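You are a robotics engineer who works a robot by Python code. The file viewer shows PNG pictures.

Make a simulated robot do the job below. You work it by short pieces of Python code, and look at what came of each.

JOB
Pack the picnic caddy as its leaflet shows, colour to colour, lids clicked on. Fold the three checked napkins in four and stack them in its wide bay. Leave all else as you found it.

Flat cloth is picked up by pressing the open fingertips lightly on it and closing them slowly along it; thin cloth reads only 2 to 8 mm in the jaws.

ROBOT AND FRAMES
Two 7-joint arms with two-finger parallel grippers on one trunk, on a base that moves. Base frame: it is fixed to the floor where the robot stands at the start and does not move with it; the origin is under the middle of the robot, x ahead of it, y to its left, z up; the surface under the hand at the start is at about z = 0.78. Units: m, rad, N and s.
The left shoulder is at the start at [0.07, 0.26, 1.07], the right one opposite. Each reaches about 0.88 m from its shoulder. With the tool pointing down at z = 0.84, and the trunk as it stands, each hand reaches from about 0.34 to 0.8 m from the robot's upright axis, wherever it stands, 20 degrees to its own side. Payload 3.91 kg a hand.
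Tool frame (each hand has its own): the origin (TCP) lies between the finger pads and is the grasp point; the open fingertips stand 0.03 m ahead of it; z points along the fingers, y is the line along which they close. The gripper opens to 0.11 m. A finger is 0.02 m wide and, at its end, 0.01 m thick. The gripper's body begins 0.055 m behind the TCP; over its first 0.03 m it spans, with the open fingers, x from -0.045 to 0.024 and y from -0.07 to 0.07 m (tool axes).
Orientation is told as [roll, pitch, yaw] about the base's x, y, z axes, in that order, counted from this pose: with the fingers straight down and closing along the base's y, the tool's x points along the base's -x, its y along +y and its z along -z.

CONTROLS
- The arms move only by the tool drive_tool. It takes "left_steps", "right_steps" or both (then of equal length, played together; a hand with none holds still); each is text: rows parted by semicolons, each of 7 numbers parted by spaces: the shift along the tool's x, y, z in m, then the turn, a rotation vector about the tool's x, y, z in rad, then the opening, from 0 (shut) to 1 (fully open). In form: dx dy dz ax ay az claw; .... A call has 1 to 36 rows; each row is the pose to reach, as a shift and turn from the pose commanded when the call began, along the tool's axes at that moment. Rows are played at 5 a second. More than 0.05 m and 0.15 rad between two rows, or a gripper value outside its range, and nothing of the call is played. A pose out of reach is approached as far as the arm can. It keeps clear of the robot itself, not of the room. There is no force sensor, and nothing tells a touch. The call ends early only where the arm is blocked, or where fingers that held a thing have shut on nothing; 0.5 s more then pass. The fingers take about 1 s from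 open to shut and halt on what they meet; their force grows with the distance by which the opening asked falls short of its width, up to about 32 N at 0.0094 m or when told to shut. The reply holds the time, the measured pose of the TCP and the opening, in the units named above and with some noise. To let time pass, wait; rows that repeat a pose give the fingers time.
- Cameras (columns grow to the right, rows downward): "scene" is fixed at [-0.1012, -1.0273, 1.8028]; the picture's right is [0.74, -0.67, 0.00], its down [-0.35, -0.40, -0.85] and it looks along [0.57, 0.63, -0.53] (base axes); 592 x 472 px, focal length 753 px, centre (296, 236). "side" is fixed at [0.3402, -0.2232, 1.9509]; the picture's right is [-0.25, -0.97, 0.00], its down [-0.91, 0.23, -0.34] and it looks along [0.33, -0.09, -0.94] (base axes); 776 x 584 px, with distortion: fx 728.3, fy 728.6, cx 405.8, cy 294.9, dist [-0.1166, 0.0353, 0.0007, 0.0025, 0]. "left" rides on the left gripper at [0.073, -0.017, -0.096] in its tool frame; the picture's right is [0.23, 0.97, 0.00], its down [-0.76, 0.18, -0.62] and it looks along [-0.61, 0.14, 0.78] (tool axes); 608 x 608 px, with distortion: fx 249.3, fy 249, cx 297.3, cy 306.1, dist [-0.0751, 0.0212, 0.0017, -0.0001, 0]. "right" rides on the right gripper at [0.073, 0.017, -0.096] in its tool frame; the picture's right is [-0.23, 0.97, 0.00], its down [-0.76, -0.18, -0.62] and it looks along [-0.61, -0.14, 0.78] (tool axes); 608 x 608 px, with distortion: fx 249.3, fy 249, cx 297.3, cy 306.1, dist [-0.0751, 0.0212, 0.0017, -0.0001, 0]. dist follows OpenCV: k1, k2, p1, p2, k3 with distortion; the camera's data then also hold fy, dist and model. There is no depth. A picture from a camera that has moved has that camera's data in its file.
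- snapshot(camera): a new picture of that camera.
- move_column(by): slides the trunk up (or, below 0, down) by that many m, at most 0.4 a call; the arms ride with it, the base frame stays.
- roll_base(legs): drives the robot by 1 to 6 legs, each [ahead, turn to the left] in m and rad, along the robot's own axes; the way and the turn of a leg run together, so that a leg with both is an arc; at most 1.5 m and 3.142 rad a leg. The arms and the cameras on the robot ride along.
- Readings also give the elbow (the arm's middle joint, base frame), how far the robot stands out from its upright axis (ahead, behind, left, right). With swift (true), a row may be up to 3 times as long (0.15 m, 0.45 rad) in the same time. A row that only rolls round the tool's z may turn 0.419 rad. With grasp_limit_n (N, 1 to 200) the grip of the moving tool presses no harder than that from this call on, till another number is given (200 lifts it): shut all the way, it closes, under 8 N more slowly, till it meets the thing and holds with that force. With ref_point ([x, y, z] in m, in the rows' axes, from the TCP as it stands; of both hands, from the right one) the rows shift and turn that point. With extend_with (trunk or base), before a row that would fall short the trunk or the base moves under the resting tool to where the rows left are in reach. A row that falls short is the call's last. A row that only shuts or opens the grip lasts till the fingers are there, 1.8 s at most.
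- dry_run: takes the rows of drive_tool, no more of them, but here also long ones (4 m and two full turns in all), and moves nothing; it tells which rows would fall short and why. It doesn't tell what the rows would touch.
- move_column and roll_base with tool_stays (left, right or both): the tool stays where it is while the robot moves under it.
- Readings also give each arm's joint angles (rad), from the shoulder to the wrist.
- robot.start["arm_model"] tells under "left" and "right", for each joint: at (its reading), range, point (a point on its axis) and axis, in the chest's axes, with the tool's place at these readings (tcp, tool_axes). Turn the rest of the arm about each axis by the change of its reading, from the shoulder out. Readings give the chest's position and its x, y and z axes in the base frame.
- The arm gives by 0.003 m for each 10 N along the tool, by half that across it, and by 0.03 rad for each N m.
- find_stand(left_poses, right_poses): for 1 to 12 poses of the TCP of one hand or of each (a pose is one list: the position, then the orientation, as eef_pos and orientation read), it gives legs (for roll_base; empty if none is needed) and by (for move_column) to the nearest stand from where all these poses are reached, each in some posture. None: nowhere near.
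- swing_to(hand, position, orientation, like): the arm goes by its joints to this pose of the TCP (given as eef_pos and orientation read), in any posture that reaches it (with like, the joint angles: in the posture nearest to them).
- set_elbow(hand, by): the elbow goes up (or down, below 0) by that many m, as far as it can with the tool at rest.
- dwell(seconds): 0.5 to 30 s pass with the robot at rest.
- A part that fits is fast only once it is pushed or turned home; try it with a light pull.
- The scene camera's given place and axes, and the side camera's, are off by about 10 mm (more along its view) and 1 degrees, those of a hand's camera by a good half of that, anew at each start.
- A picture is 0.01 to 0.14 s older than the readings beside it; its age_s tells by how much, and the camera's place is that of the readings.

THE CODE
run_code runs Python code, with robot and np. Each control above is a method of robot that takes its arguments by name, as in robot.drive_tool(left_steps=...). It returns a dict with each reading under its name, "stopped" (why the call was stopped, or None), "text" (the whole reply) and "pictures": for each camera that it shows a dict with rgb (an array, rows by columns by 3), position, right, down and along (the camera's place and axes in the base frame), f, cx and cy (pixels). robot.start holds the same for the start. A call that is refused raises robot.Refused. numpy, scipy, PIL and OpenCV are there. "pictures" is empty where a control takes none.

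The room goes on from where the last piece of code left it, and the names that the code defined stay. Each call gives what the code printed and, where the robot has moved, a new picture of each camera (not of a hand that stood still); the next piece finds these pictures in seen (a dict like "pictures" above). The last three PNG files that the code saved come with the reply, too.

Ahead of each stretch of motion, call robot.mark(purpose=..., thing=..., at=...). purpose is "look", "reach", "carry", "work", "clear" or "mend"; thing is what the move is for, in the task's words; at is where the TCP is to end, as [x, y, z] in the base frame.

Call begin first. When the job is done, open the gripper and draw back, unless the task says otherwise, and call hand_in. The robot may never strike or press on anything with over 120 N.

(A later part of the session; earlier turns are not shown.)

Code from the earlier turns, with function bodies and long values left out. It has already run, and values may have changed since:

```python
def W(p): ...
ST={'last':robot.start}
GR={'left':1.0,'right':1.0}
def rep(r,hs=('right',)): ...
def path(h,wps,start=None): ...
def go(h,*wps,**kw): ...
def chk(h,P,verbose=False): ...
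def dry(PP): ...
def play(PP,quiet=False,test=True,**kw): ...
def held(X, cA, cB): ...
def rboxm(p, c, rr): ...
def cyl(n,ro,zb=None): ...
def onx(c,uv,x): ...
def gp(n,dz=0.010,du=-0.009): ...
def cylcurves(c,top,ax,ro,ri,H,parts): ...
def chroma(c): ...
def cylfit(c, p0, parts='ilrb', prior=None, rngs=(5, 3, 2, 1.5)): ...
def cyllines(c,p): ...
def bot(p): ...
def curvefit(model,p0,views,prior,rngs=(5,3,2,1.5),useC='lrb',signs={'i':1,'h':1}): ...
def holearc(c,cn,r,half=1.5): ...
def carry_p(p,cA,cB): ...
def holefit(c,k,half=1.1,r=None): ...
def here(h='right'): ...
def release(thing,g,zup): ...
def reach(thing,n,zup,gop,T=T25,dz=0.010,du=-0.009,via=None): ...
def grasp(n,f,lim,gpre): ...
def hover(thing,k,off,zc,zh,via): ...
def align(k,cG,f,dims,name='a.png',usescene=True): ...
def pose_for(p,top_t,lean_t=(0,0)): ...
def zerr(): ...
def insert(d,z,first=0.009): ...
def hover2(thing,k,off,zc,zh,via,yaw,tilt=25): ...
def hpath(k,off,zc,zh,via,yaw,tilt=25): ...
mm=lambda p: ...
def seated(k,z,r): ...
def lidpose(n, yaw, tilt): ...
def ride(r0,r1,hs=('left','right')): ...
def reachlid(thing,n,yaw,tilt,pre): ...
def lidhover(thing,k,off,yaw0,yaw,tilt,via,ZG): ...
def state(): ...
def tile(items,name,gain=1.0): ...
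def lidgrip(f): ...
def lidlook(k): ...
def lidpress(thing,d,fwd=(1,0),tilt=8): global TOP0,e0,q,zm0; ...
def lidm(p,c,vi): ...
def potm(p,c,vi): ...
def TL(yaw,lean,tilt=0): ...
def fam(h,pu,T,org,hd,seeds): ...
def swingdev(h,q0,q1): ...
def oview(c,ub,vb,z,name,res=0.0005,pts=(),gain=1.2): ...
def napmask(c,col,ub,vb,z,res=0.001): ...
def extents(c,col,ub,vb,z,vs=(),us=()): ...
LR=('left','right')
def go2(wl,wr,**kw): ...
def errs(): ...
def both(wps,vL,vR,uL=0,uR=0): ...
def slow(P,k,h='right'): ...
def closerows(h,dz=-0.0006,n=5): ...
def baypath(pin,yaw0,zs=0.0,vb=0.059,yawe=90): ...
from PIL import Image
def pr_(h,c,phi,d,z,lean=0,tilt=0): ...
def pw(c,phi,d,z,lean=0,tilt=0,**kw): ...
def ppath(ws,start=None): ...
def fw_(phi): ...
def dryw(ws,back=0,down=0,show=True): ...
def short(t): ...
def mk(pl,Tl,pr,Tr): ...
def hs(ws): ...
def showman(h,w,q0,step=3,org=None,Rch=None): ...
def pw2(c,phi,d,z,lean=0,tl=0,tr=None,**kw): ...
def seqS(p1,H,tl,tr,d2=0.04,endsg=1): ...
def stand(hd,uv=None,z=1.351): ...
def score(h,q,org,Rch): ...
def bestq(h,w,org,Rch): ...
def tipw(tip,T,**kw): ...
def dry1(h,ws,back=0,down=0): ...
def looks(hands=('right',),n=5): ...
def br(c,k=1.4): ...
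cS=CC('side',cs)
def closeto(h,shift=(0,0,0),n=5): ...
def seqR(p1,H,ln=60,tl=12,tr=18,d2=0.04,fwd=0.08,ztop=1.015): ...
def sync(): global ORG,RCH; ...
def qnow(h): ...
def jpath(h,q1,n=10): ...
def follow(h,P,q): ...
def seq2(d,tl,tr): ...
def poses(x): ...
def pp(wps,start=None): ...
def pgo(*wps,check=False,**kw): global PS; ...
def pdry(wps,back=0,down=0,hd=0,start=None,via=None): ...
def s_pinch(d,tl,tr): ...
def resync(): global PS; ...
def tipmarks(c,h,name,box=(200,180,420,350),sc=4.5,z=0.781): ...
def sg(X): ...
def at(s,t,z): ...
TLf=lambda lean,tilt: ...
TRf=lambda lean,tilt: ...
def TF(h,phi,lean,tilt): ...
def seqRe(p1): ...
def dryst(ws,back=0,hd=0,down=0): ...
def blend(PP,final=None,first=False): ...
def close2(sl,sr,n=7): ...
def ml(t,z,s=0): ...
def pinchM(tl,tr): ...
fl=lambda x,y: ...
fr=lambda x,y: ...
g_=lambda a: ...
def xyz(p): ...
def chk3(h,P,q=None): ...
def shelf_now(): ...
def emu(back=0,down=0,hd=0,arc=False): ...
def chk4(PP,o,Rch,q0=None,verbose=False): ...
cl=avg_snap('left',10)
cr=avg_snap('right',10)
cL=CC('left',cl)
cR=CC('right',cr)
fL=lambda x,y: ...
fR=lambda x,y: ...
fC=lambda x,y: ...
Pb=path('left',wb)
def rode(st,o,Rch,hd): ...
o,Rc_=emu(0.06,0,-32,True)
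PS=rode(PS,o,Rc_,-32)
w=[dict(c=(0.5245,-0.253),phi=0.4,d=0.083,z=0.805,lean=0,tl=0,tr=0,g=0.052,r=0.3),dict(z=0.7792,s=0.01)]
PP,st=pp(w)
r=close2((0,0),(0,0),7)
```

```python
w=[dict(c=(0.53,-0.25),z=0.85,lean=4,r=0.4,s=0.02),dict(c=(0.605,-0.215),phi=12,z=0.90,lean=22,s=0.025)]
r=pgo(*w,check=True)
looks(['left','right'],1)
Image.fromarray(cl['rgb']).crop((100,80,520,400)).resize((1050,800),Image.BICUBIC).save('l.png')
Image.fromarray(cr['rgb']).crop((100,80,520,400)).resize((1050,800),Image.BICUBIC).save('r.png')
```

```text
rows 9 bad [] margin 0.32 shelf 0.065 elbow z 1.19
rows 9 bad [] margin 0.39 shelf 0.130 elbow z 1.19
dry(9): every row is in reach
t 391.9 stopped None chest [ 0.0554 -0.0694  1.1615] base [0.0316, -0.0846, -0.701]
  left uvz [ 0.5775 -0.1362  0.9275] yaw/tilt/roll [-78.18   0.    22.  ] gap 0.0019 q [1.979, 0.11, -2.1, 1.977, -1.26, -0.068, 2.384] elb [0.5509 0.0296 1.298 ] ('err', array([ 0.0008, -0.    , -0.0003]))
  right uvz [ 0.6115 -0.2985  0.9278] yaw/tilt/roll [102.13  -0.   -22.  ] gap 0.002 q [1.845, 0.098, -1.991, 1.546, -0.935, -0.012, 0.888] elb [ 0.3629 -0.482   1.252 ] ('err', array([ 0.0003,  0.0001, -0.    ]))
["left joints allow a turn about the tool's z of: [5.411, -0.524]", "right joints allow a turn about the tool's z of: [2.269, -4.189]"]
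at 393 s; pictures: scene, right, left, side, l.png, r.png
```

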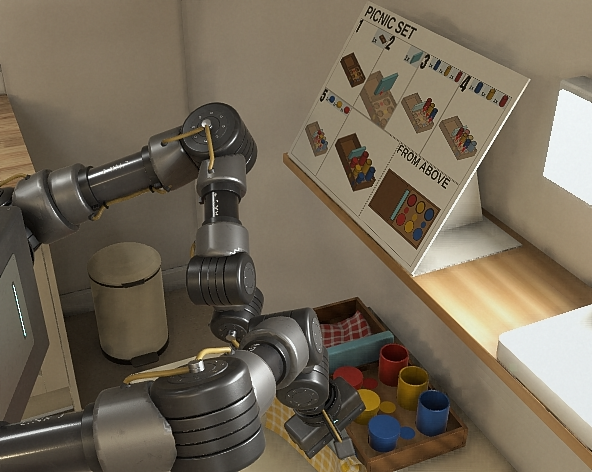

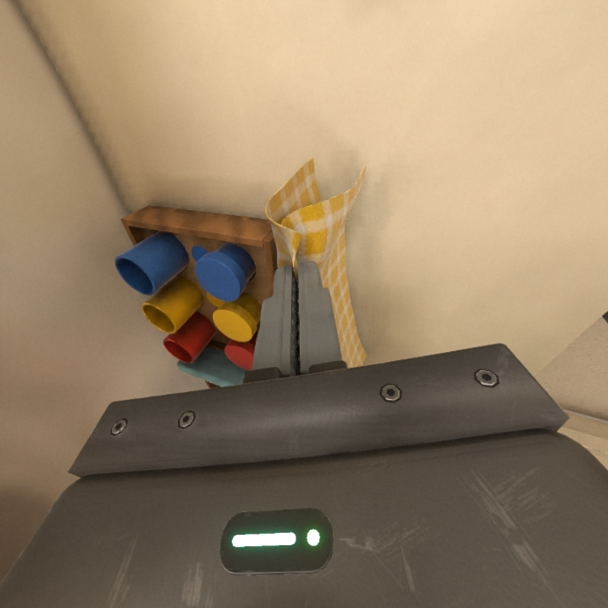

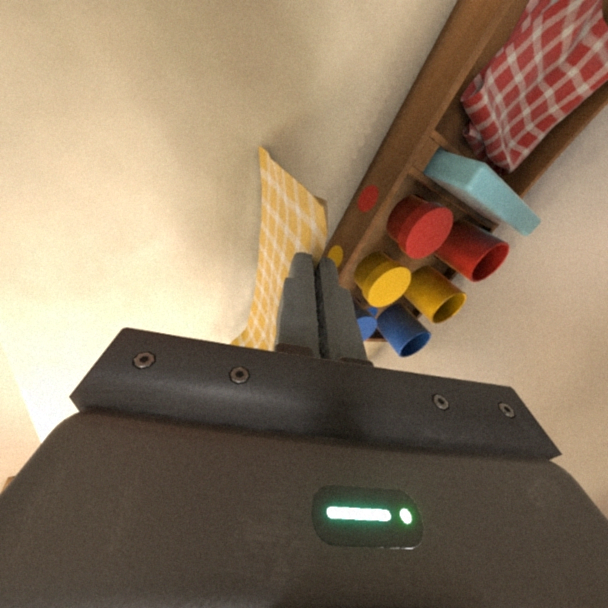

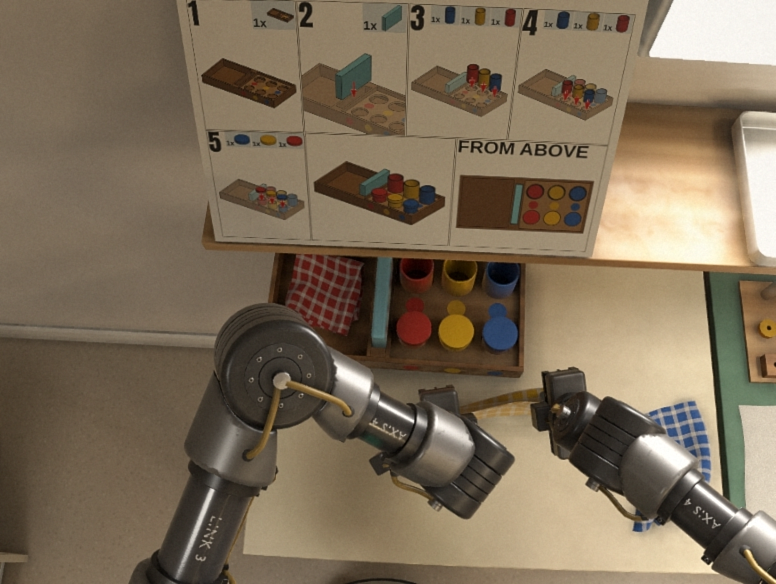

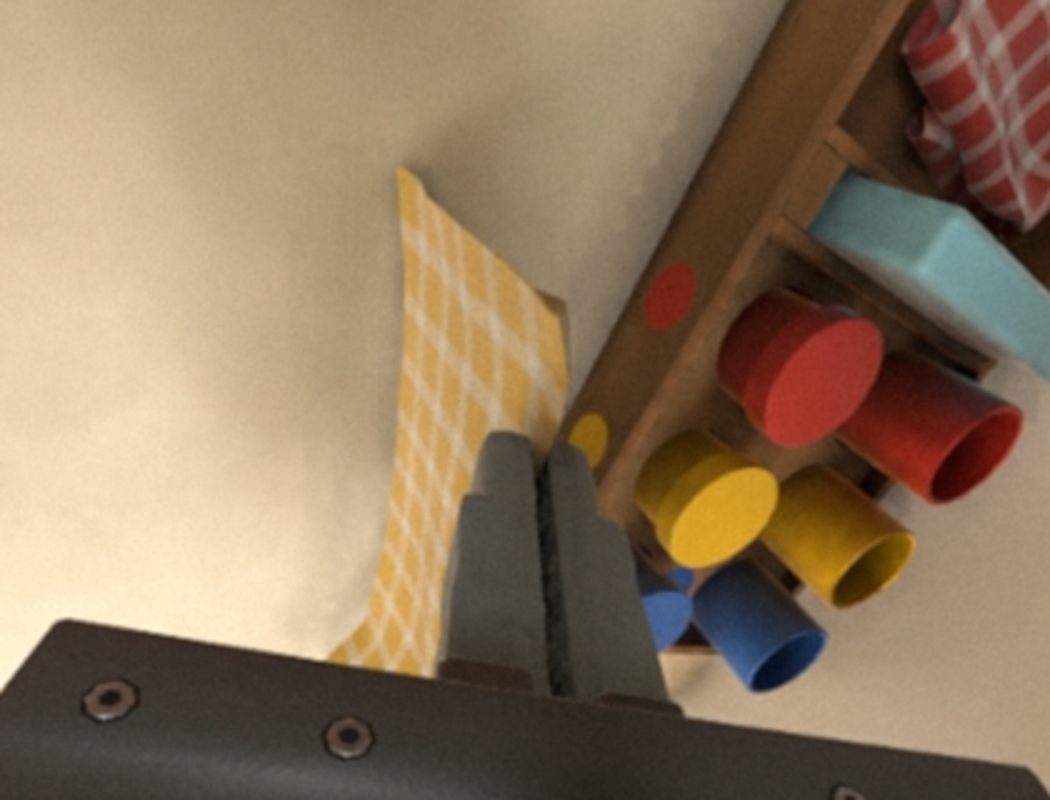

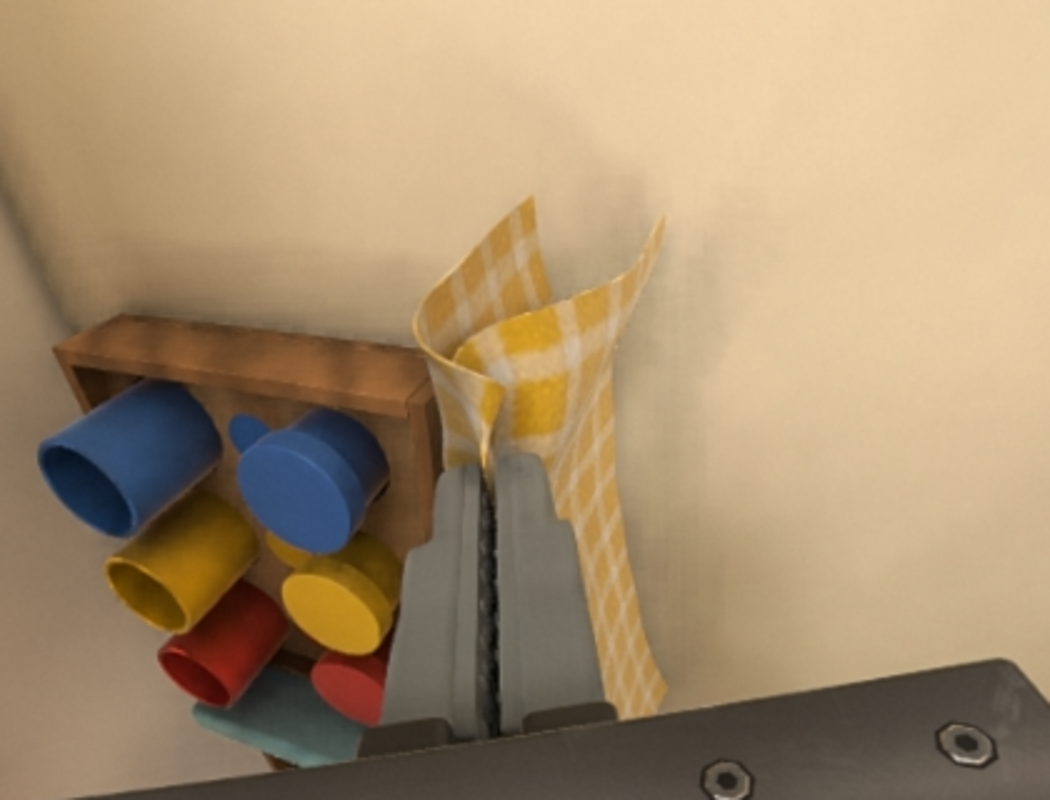

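```python
f=fw_(12)[:2]; c0=np.array([0.605,-0.215])
w=[dict(c=c0-0.025*f,z=0.877,lean=26,r=0.5,s=0.014),dict(c=c0-0.065*f,z=0.852,lean=27,r=0.5,s=0.016),dict(c=c0-0.104*f,z=0.815,lean=25,r=0.5,s=0.014),dict(c=c0-0.12*f,z=0.789,lean=22,s=0.01)]
PP,_=pp(w); robot.mark(purpose='work',thing='yellow checked napkin',at=list(map(float,PP['right'][-1][0])))
r=pgo(*w,check=True)
w=[dict(c=c0-0.13*f,z=0.794,g=0.024,n=2),dict(c=c0-0.15*f,z=0.806,r=0.4,s=0.012),dict(c=c0-0.155*f,z=0.84,lean=14,g=0.03,s=0.02)]
PP,_=pp(w); robot.mark(purpose='clear',thing='yellow checked napkin',at=list(map(float,PP['right'][-1][0])))
r=pgo(*w,check=True)
looks(['left','right'],3)
oview(cL,(0.40,0.68),(-0.39,-0.08),0.782,'l.png',res=0.0003,gain=1.1)
oview(cR,(0.40,0.68),(-0.39,-0.08),0.782,'r.png',res=0.0003,gain=1.1)
oview(cS,(0.40,0.68),(-0.39,-0.08),0.782,'s.png',res=0.0003,gain=1.1)
```

```text
rows 13 bad [] margin 0.17 shelf 0.105 elbow z 1.21
rows 13 bad [] margin 0.48 shelf 0.140 elbow z 1.15
dry(13): every row is in reach
t 396.5 stopped None chest [ 0.0553 -0.0696  1.1621] base [0.0316, -0.0846, -0.701]
  left uvz [ 0.4597 -0.1612  0.8166] yaw/tilt/roll [-78.18   0.11  22.12] gap 0.0019 q [1.752, -0.209, -2.185, 2.051, -1.274, -0.26, 2.819] elb [ 0.5148 -0.0836  1.21  ] ('err', array([ 0.0003, -0.0001, -0.0002]))
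  right uvz [ 0.4941 -0.3233  0.8168] yaw/tilt/roll [102.24  -0.11 -21.77] gap 0.002 q [1.67, 0.26, -2.1, 1.944, -0.862, -0.414, 0.991] elb [ 0.3426 -0.5415  1.183 ] ('err', array([ 0.0002,  0.0001, -0.    ]))
["left joints allow a turn about the tool's z of: [5.061, -0.175]", "right joints allow a turn about the tool's z of: [2.094, -4.014]"]
rows 7 bad [] margin 0.09 shelf 0.127 elbow z 1.22
rows 7 bad [] margin 0.43 shelf 0.240 elbow z 1.17
dry(7): every row is in reach
t 398.6 stopped None chest [ 0.0554 -0.0693  1.1613] base [0.0316, -0.0846, -0.701]
  left uvz [ 0.4292 -0.1677  0.8692] yaw/tilt/roll [-78.18   0.11  14.32] gap 0.0289 q [1.852, -0.136, -2.018, 2.15, -1.253, -0.098, 2.817] elb [ 0.5218 -0.0602  1.251 ] ('err', array([ 0.0001, -0.0001,  0.0001]))
  right uvz [ 0.464  -0.3304  0.8695] yaw/tilt/roll [102.01   0.17 -14.09] gap 0.0299 q [1.819, 0.267, -2.065, 2.042, -0.979, -0.194, 1.124] elb [ 0.3347 -0.5399  1.238 ] ('err', array([ 0.0004, -0.0005,  0.0004]))
["left joints allow a turn about the tool's z of: [5.76, -0.175]", "right joints allow a turn about the tool's z of: [1.92, -4.189]"]
at 399 s; pictures: scene, right, left, side, l.png, r.png, s.png
```

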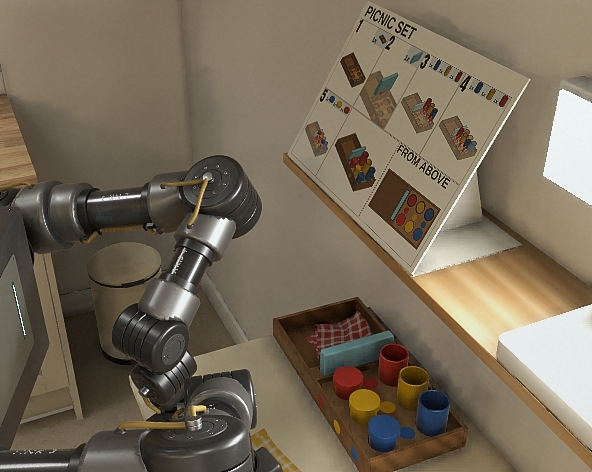

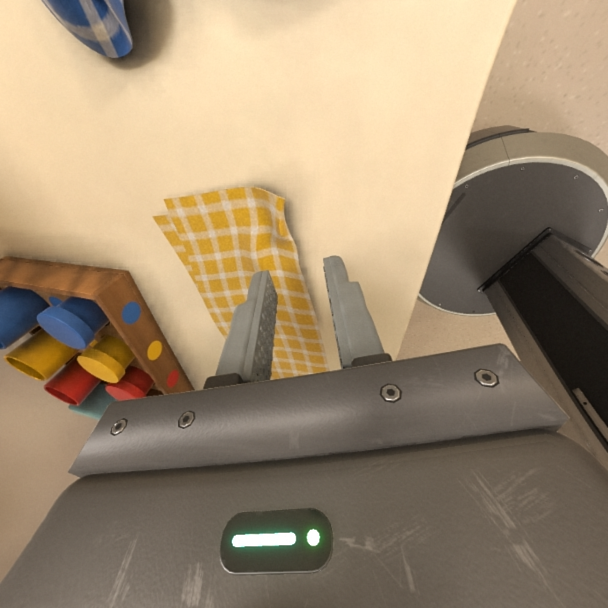

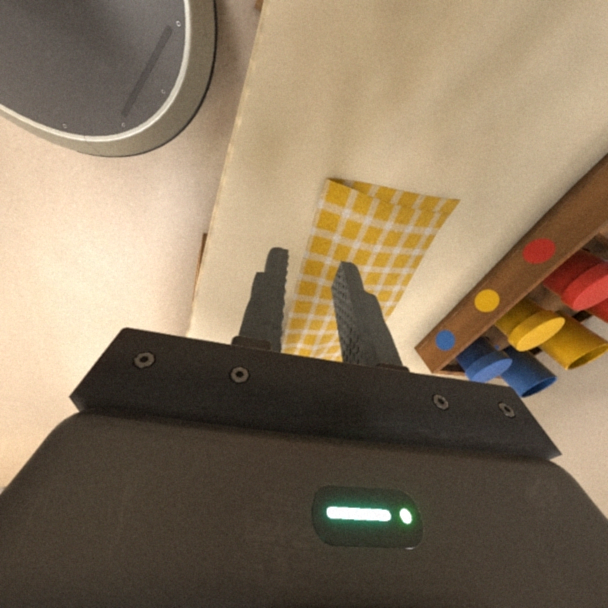

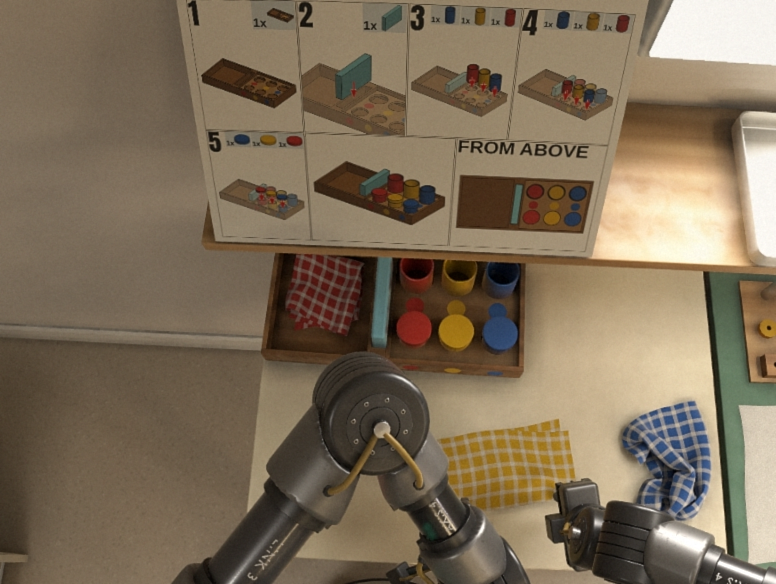

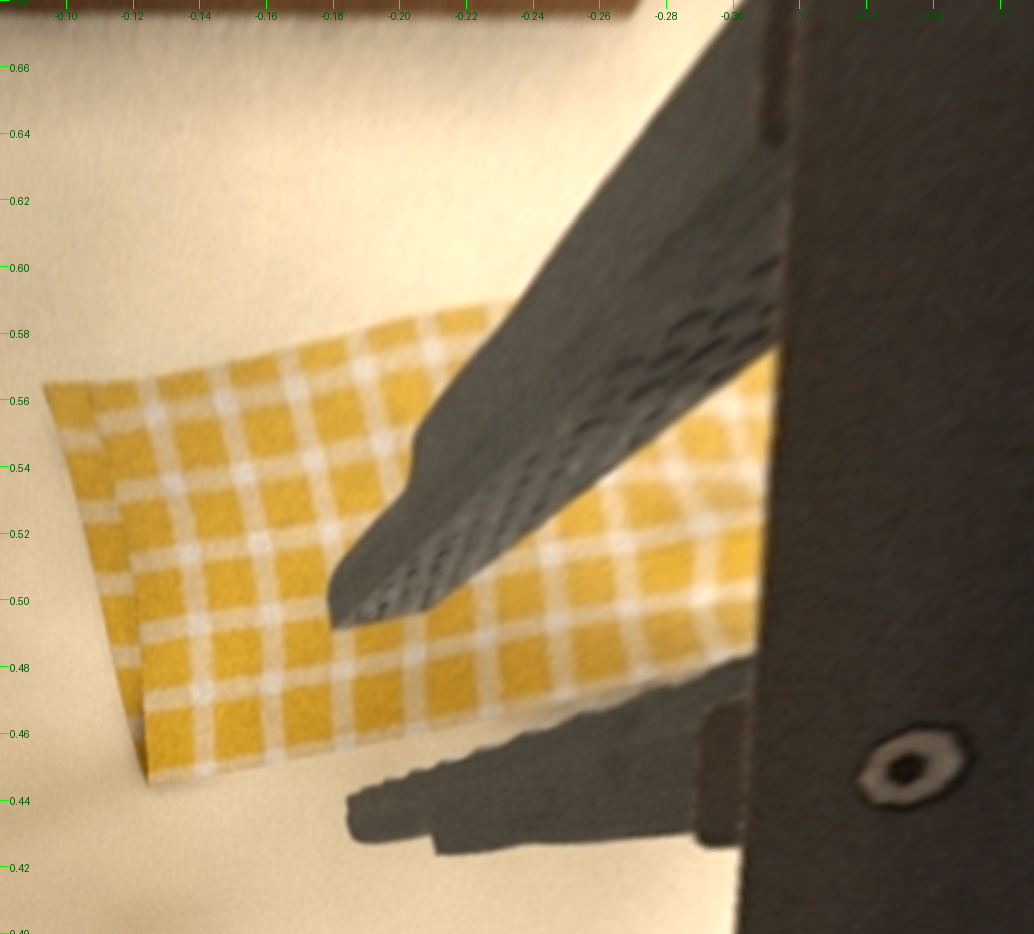

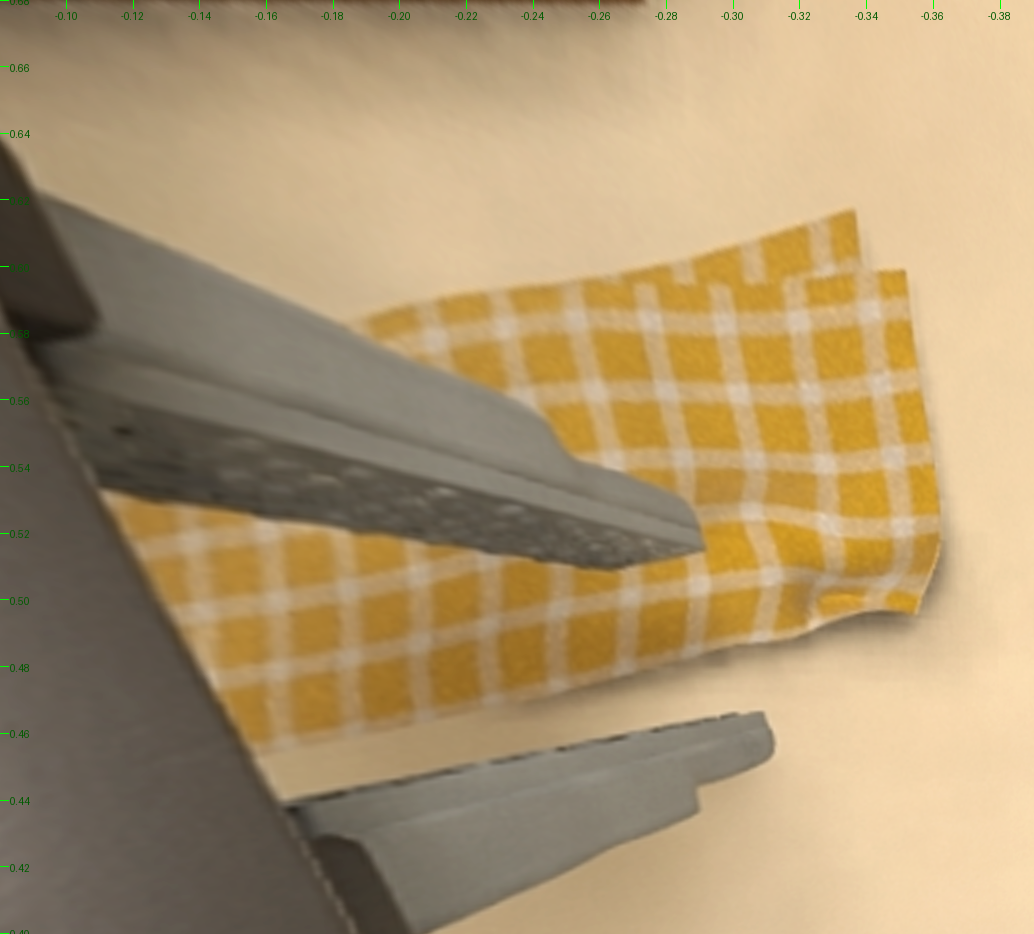

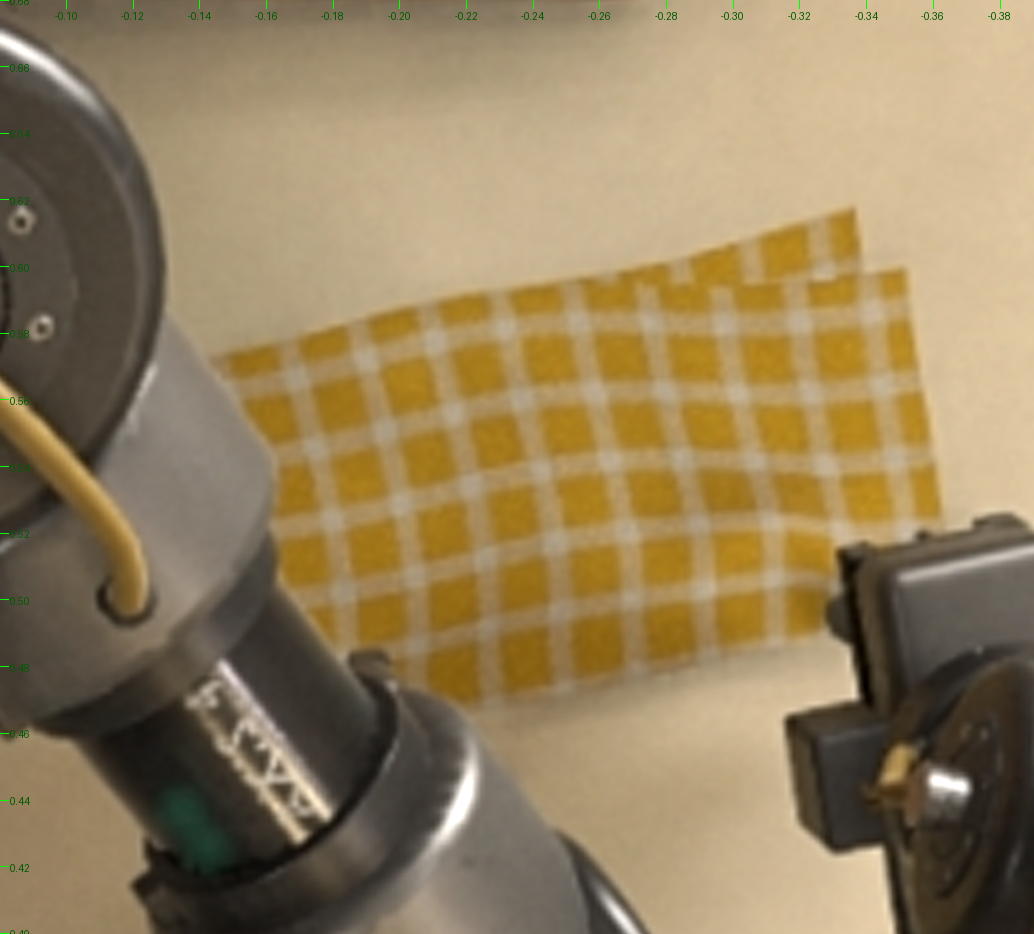

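```python
K0=np.array([0.4705,-0.240]); A2=9.5; m2=np.array([np.cos(np.radians(A2)),np.sin(np.radians(A2))]); ph2=A2-90
tR=K0+0.019*m2; tLh=K0+0.092*m2; cm=(tR+tLh)/2
w=[dict(c=(0.505,-0.235),phi=-35,d=0.06,z=0.842,lean=4,tl=10,tr=3,g=0.05,r=0.5,s=0.04),dict(c=cm,phi=ph2,d=0.0365,z=0.815,lean=0,tl=24,tr=3,g=0.056)]
PP,st=pp(w)
for h in LR: chk(h,PP[h])
robot.mark(purpose='reach',thing='yellow checked napkin',at=list(map(float,W(np.r_[tR,0.81]))))
r=pgo(*w); print(shelf_now())
looks(['left','right'],3)
oview(cL,(0.40,0.68),(-0.39,-0.08),0.782,'l.png',res=0.0003,gain=1.1,pts=[tR,tLh])
oview(cR,(0.40,0.68),(-0.39,-0.08),0.782,'r.png',res=0.0003,gain=1.1,pts=[tR,tLh])
```

```text
rows 18 bad [] margin 0.28 shelf 0.054 elbow z 1.19
rows 18 bad [] margin 0.25 shelf 0.189 elbow z 1.20
dry(18): every row is in reach
t 402.7 stopped None chest [ 0.0555 -0.069   1.1628] base [0.0316, -0.0846, -0.701]
  left uvz [ 0.5741 -0.2224  0.8423] yaw/tilt/roll [-170.38   24.18    0.17] gap 0.0549 q [1.728, 0.04, -2.258, 1.25, -0.815, 0.757, 0.319] elb [ 0.5645 -0.0017  1.203 ] ('err', array([ 0.0008,  0.0004, -0.0001]))
  right uvz [ 0.4882 -0.2373  0.8454] yaw/tilt/roll [ 9.54  2.58 -0.11] gap 0.0551 q [1.67, -0.021, -1.909, 1.695, -1.203, 0.016, 2.735] elb [ 0.3876 -0.4422  1.19  ] ('err', array([ 0.0005, -0.0002,  0.0004]))
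["left joints allow a turn about the tool's z of: [3.491, -2.967]", "right joints allow a turn about the tool's z of: [0.349, -5.934]"]
{'left': 0.058, 'right': 0.186}
at 403 s; pictures: scene, right, left, side, l.png, r.png
```

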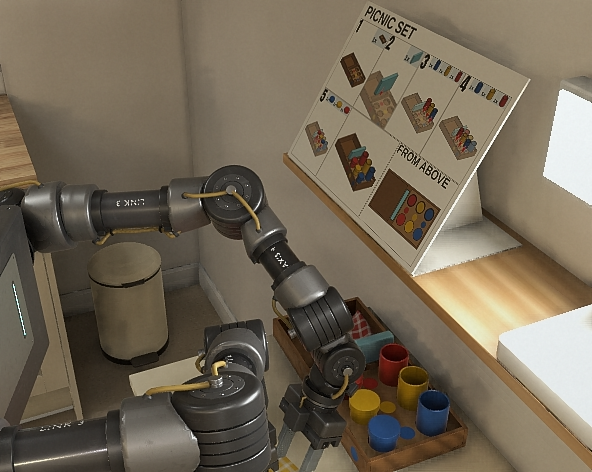

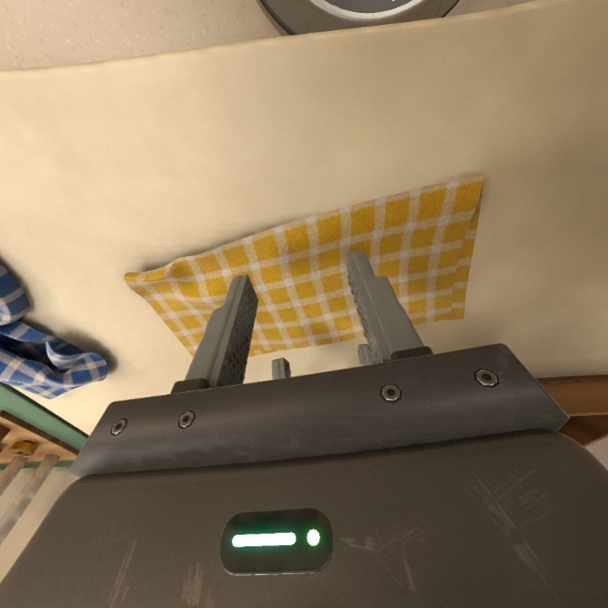

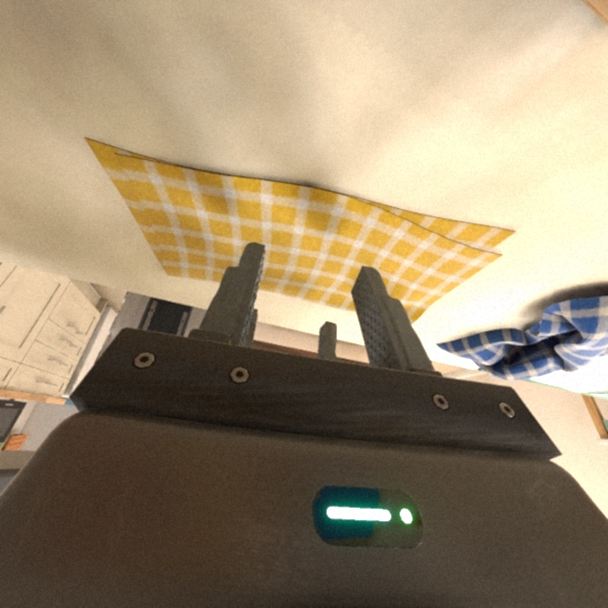

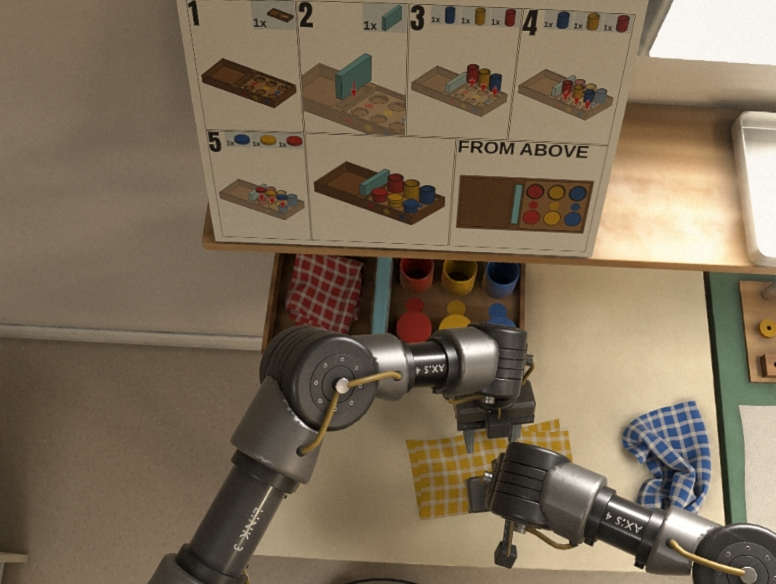

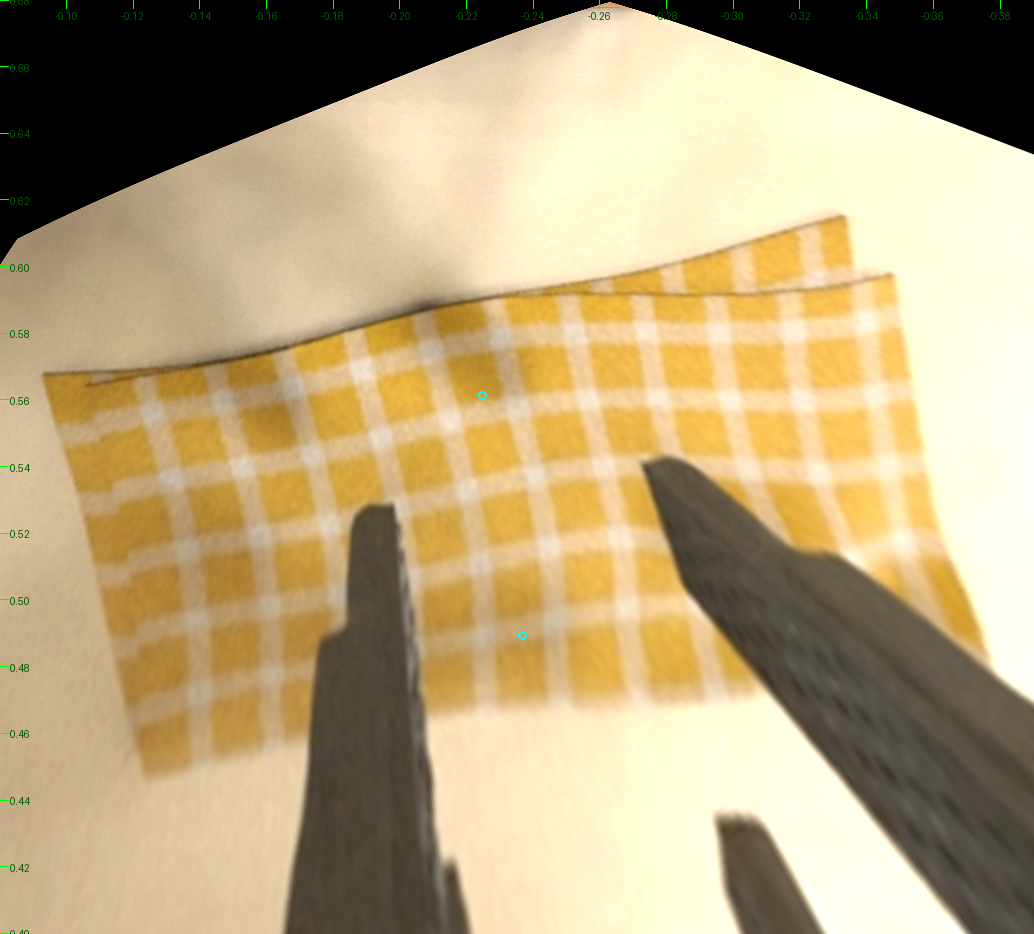

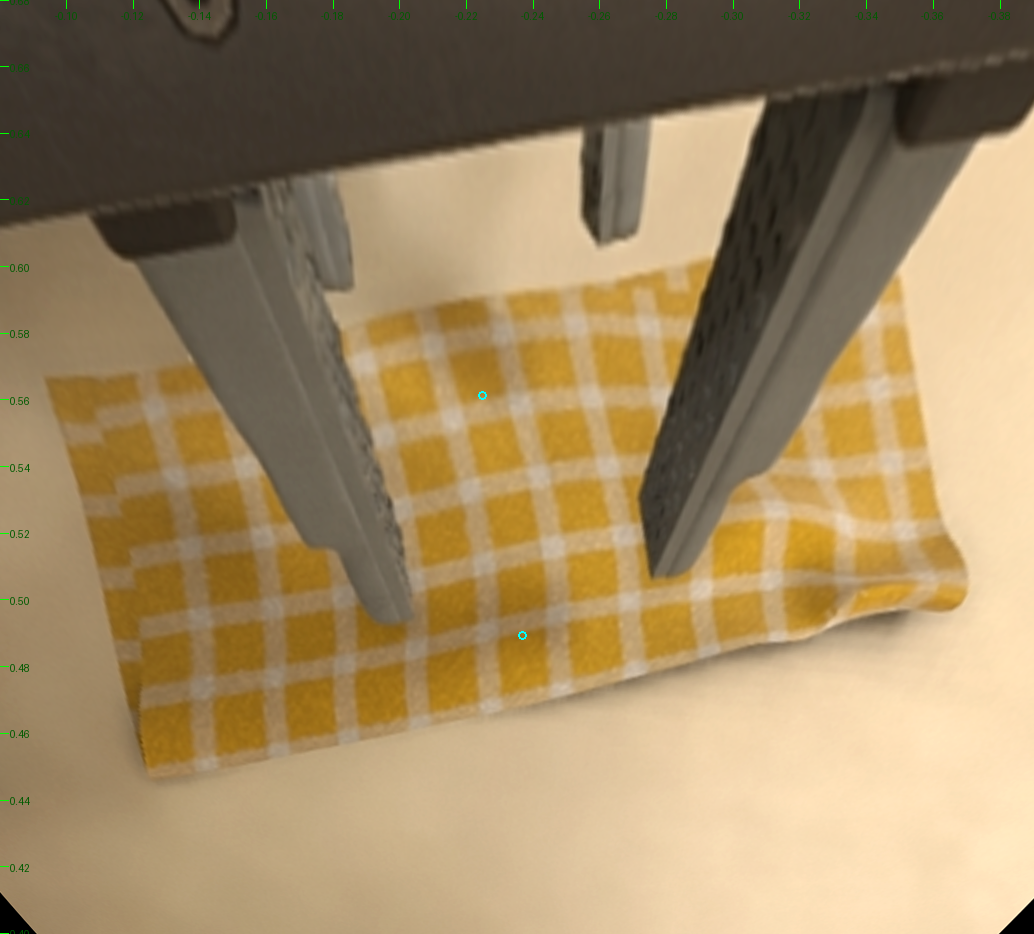

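```python
tR=np.array([0.4885,-0.2418]); ph2=-78; m2=np.array([np.cos(np.radians(12)),np.sin(np.radians(12))])
T=TF('right',ph2,0,3)
robot.mark(purpose='reach',thing='yellow checked napkin',at=list(map(float,W(np.r_[tR,0.81]))))
r=go('right',tipw(np.r_[tR,0.795],T,r=0.008,v=0.015),tipw(np.r_[tR,0.7795],T,v=0.008))
robot.mark(purpose='work',thing='yellow checked napkin',at=list(map(float,W(np.r_[tR,0.87]))))
r=play({'right':closeto('right',(0,0,-0.0003),8)},test=False)
if r['right_finger_gap']>0.001:
    r=go2([tipw(np.r_[tR+0.078*m2,0.825],TF('left',ph2,0,27),g=0.075,v=0.01)],[tipw(np.r_[tR+0.003*m2,0.84],TF('right',ph2,0,14),v=0.012)])
looks(['left','right'],1)
Image.fromarray(cl['rgb']).crop((60,80,560,400)).resize((1250,800),Image.BICUBIC).save('l.png')
Image.fromarray(cr['rgb']).crop((60,80,560,400)).resize((1250,800),Image.BICUBIC).save('r.png')
```

```text
dry(4): every row is in reach
t 404.0 stopped None chest [ 0.0547 -0.0692  1.163 ] base [0.0316, -0.0846, -0.701]
  right uvz [ 0.4874 -0.2426  0.8117] yaw/tilt/roll [12.12  2.92 -0.11] gap 0.0551 q [1.607, -0.017, -1.951, 1.658, -1.166, -0.04, 2.649] elb [ 0.3882 -0.4441  1.165 ] ('err', array([ 0.0005, -0.0005,  0.0022]))
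["right joints allow a turn about the tool's z of: [0.349, -5.934]"]
t 411.8 stopped None chest [ 0.0549 -0.0693  1.1628] base [0.0316, -0.0846, -0.701]
  right uvz [ 0.4879 -0.2425  0.8119] yaw/tilt/roll [12.12  2.92  0.  ] gap 0.0083 q [1.607, -0.016, -1.95, 1.66, -1.166, -0.04, 2.649] elb [ 0.3882 -0.4441  1.165 ] ('err', array([ 0.001 , -0.0004,  0.0027]))
["right joints allow a turn about the tool's z of: [0.349, -5.934]"]
dry(6): every row is in reach
t 413.5 stopped None chest [ 0.0553 -0.0697  1.1607] base [0.0316, -0.0846, -0.701]
  left uvz [ 0.5786 -0.2231  0.8518] yaw/tilt/roll [-168.2    26.93    0.11] gap 0.075 q [1.73, 0.056, -2.246, 1.218, -0.822, 0.82, 0.328] elb [0.5657 0.004  1.202 ] ('err', array([ 0.0005, -0.0003,  0.0001]))
  right uvz [ 0.4849 -0.2433  0.8693] yaw/tilt/roll [12.12 13.98  0.11] gap 0.0019 q [1.723, 0.063, -1.895, 1.909, -1.143, -0.19, 2.803] elb [ 0.3752 -0.4716  1.208 ] ('err', array([ 0.0006, -0.0007,  0.0002]))
["left joints allow a turn about the tool's z of: [3.491, -2.967]", "right joints allow a turn about the tool's z of: [0.175, -5.934]"]
at 414 s; pictures: scene, right, left, side, l.png, r.png
```

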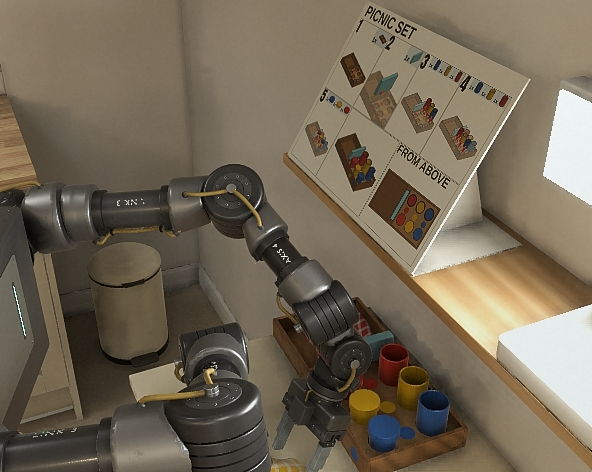

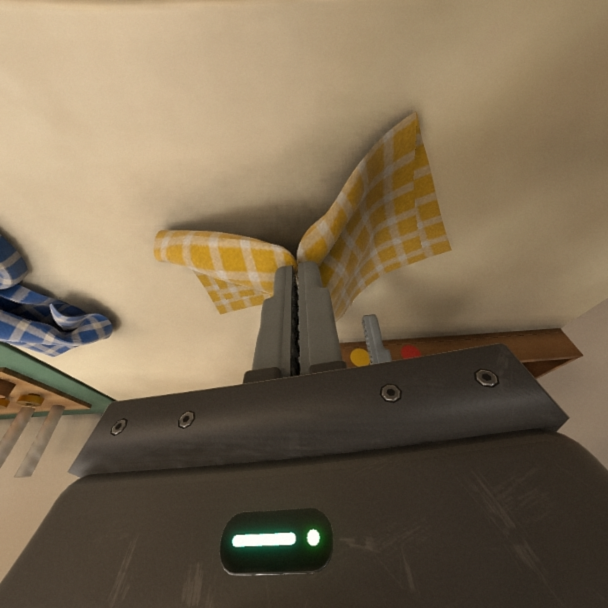

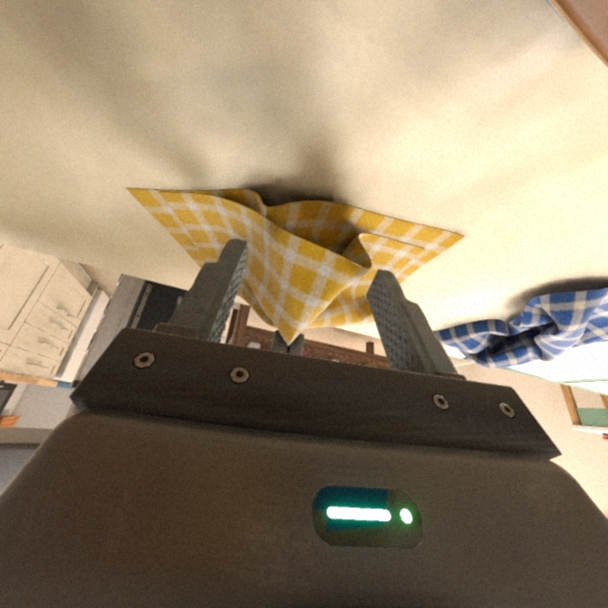

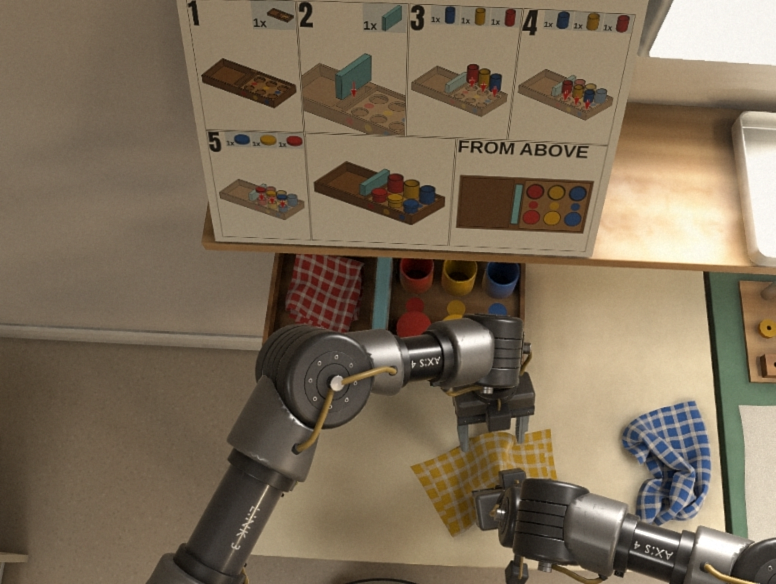

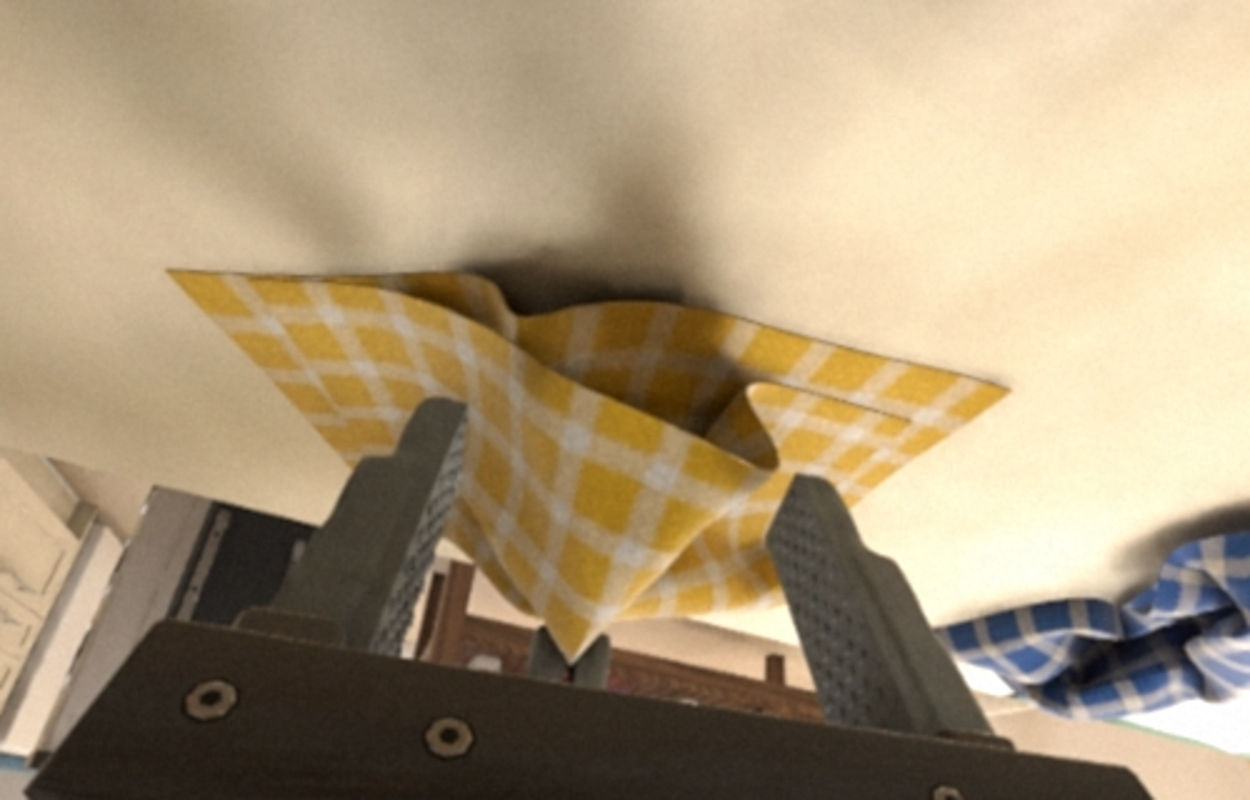

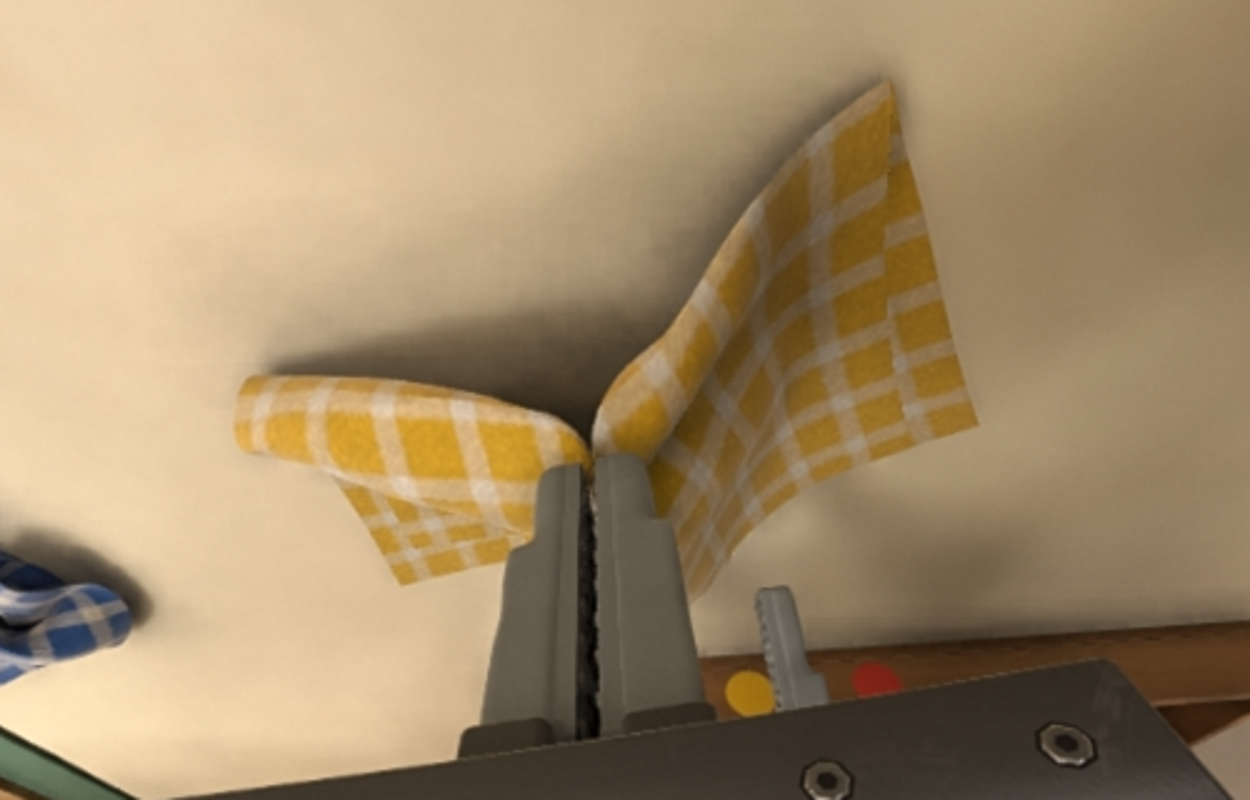

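```python
wl=[tipw(np.r_[tR+0.108*m2,0.845],TF('left',ph2,0,27),g=0.09,v=0.012)]
wr=[tipw(np.r_[tR-0.004*m2,0.878],TF('right',ph2,0,12),v=0.007)]
chk('left',path('left',wl))
r=go2(wl,wr); print(shelf_now())
looks(['left','right'],1)
Image.fromarray(cl['rgb']).crop((60,80,560,400)).resize((1250,800),Image.BICUBIC).save('l.png')
Image.fromarray(cr['rgb']).crop((60,80,560,400)).resize((1250,800),Image.BICUBIC).save('r.png')
```

```text
rows 4 bad [] margin 0.36 shelf 0.023 elbow z 1.20
dry(6): every row is in reach
t 415.4 stopped None chest [ 0.0555 -0.0693  1.1607] base [0.0316, -0.0846, -0.701]
  left uvz [ 0.6085 -0.216   0.8713] yaw/tilt/roll [-168.2    27.1     0.17] gap 0.091 q [1.761, 0.038, -2.306, 1.117, -0.834, 0.935, 0.26] elb [ 0.5629 -0.0001  1.212 ] ('err', array([ 0.0011,  0.0005, -0.0004]))
  right uvz [ 0.4792 -0.245   0.9068] yaw/tilt/roll [12.12 12.09  0.17] gap 0.0019 q [1.792, 0.079, -1.836, 1.941, -1.194, -0.082, 2.833] elb [ 0.3699 -0.4744  1.236 ] ('err', array([ 0.0007, -0.0011, -0.0005]))
["left joints allow a turn about the tool's z of: [3.491, -3.142]", "right joints allow a turn about the tool's z of: [0.175, -5.934]"]
{'left': 0.026, 'right': 0.221}
at 415 s; pictures: scene, right, left, side, l.png, r.png
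```

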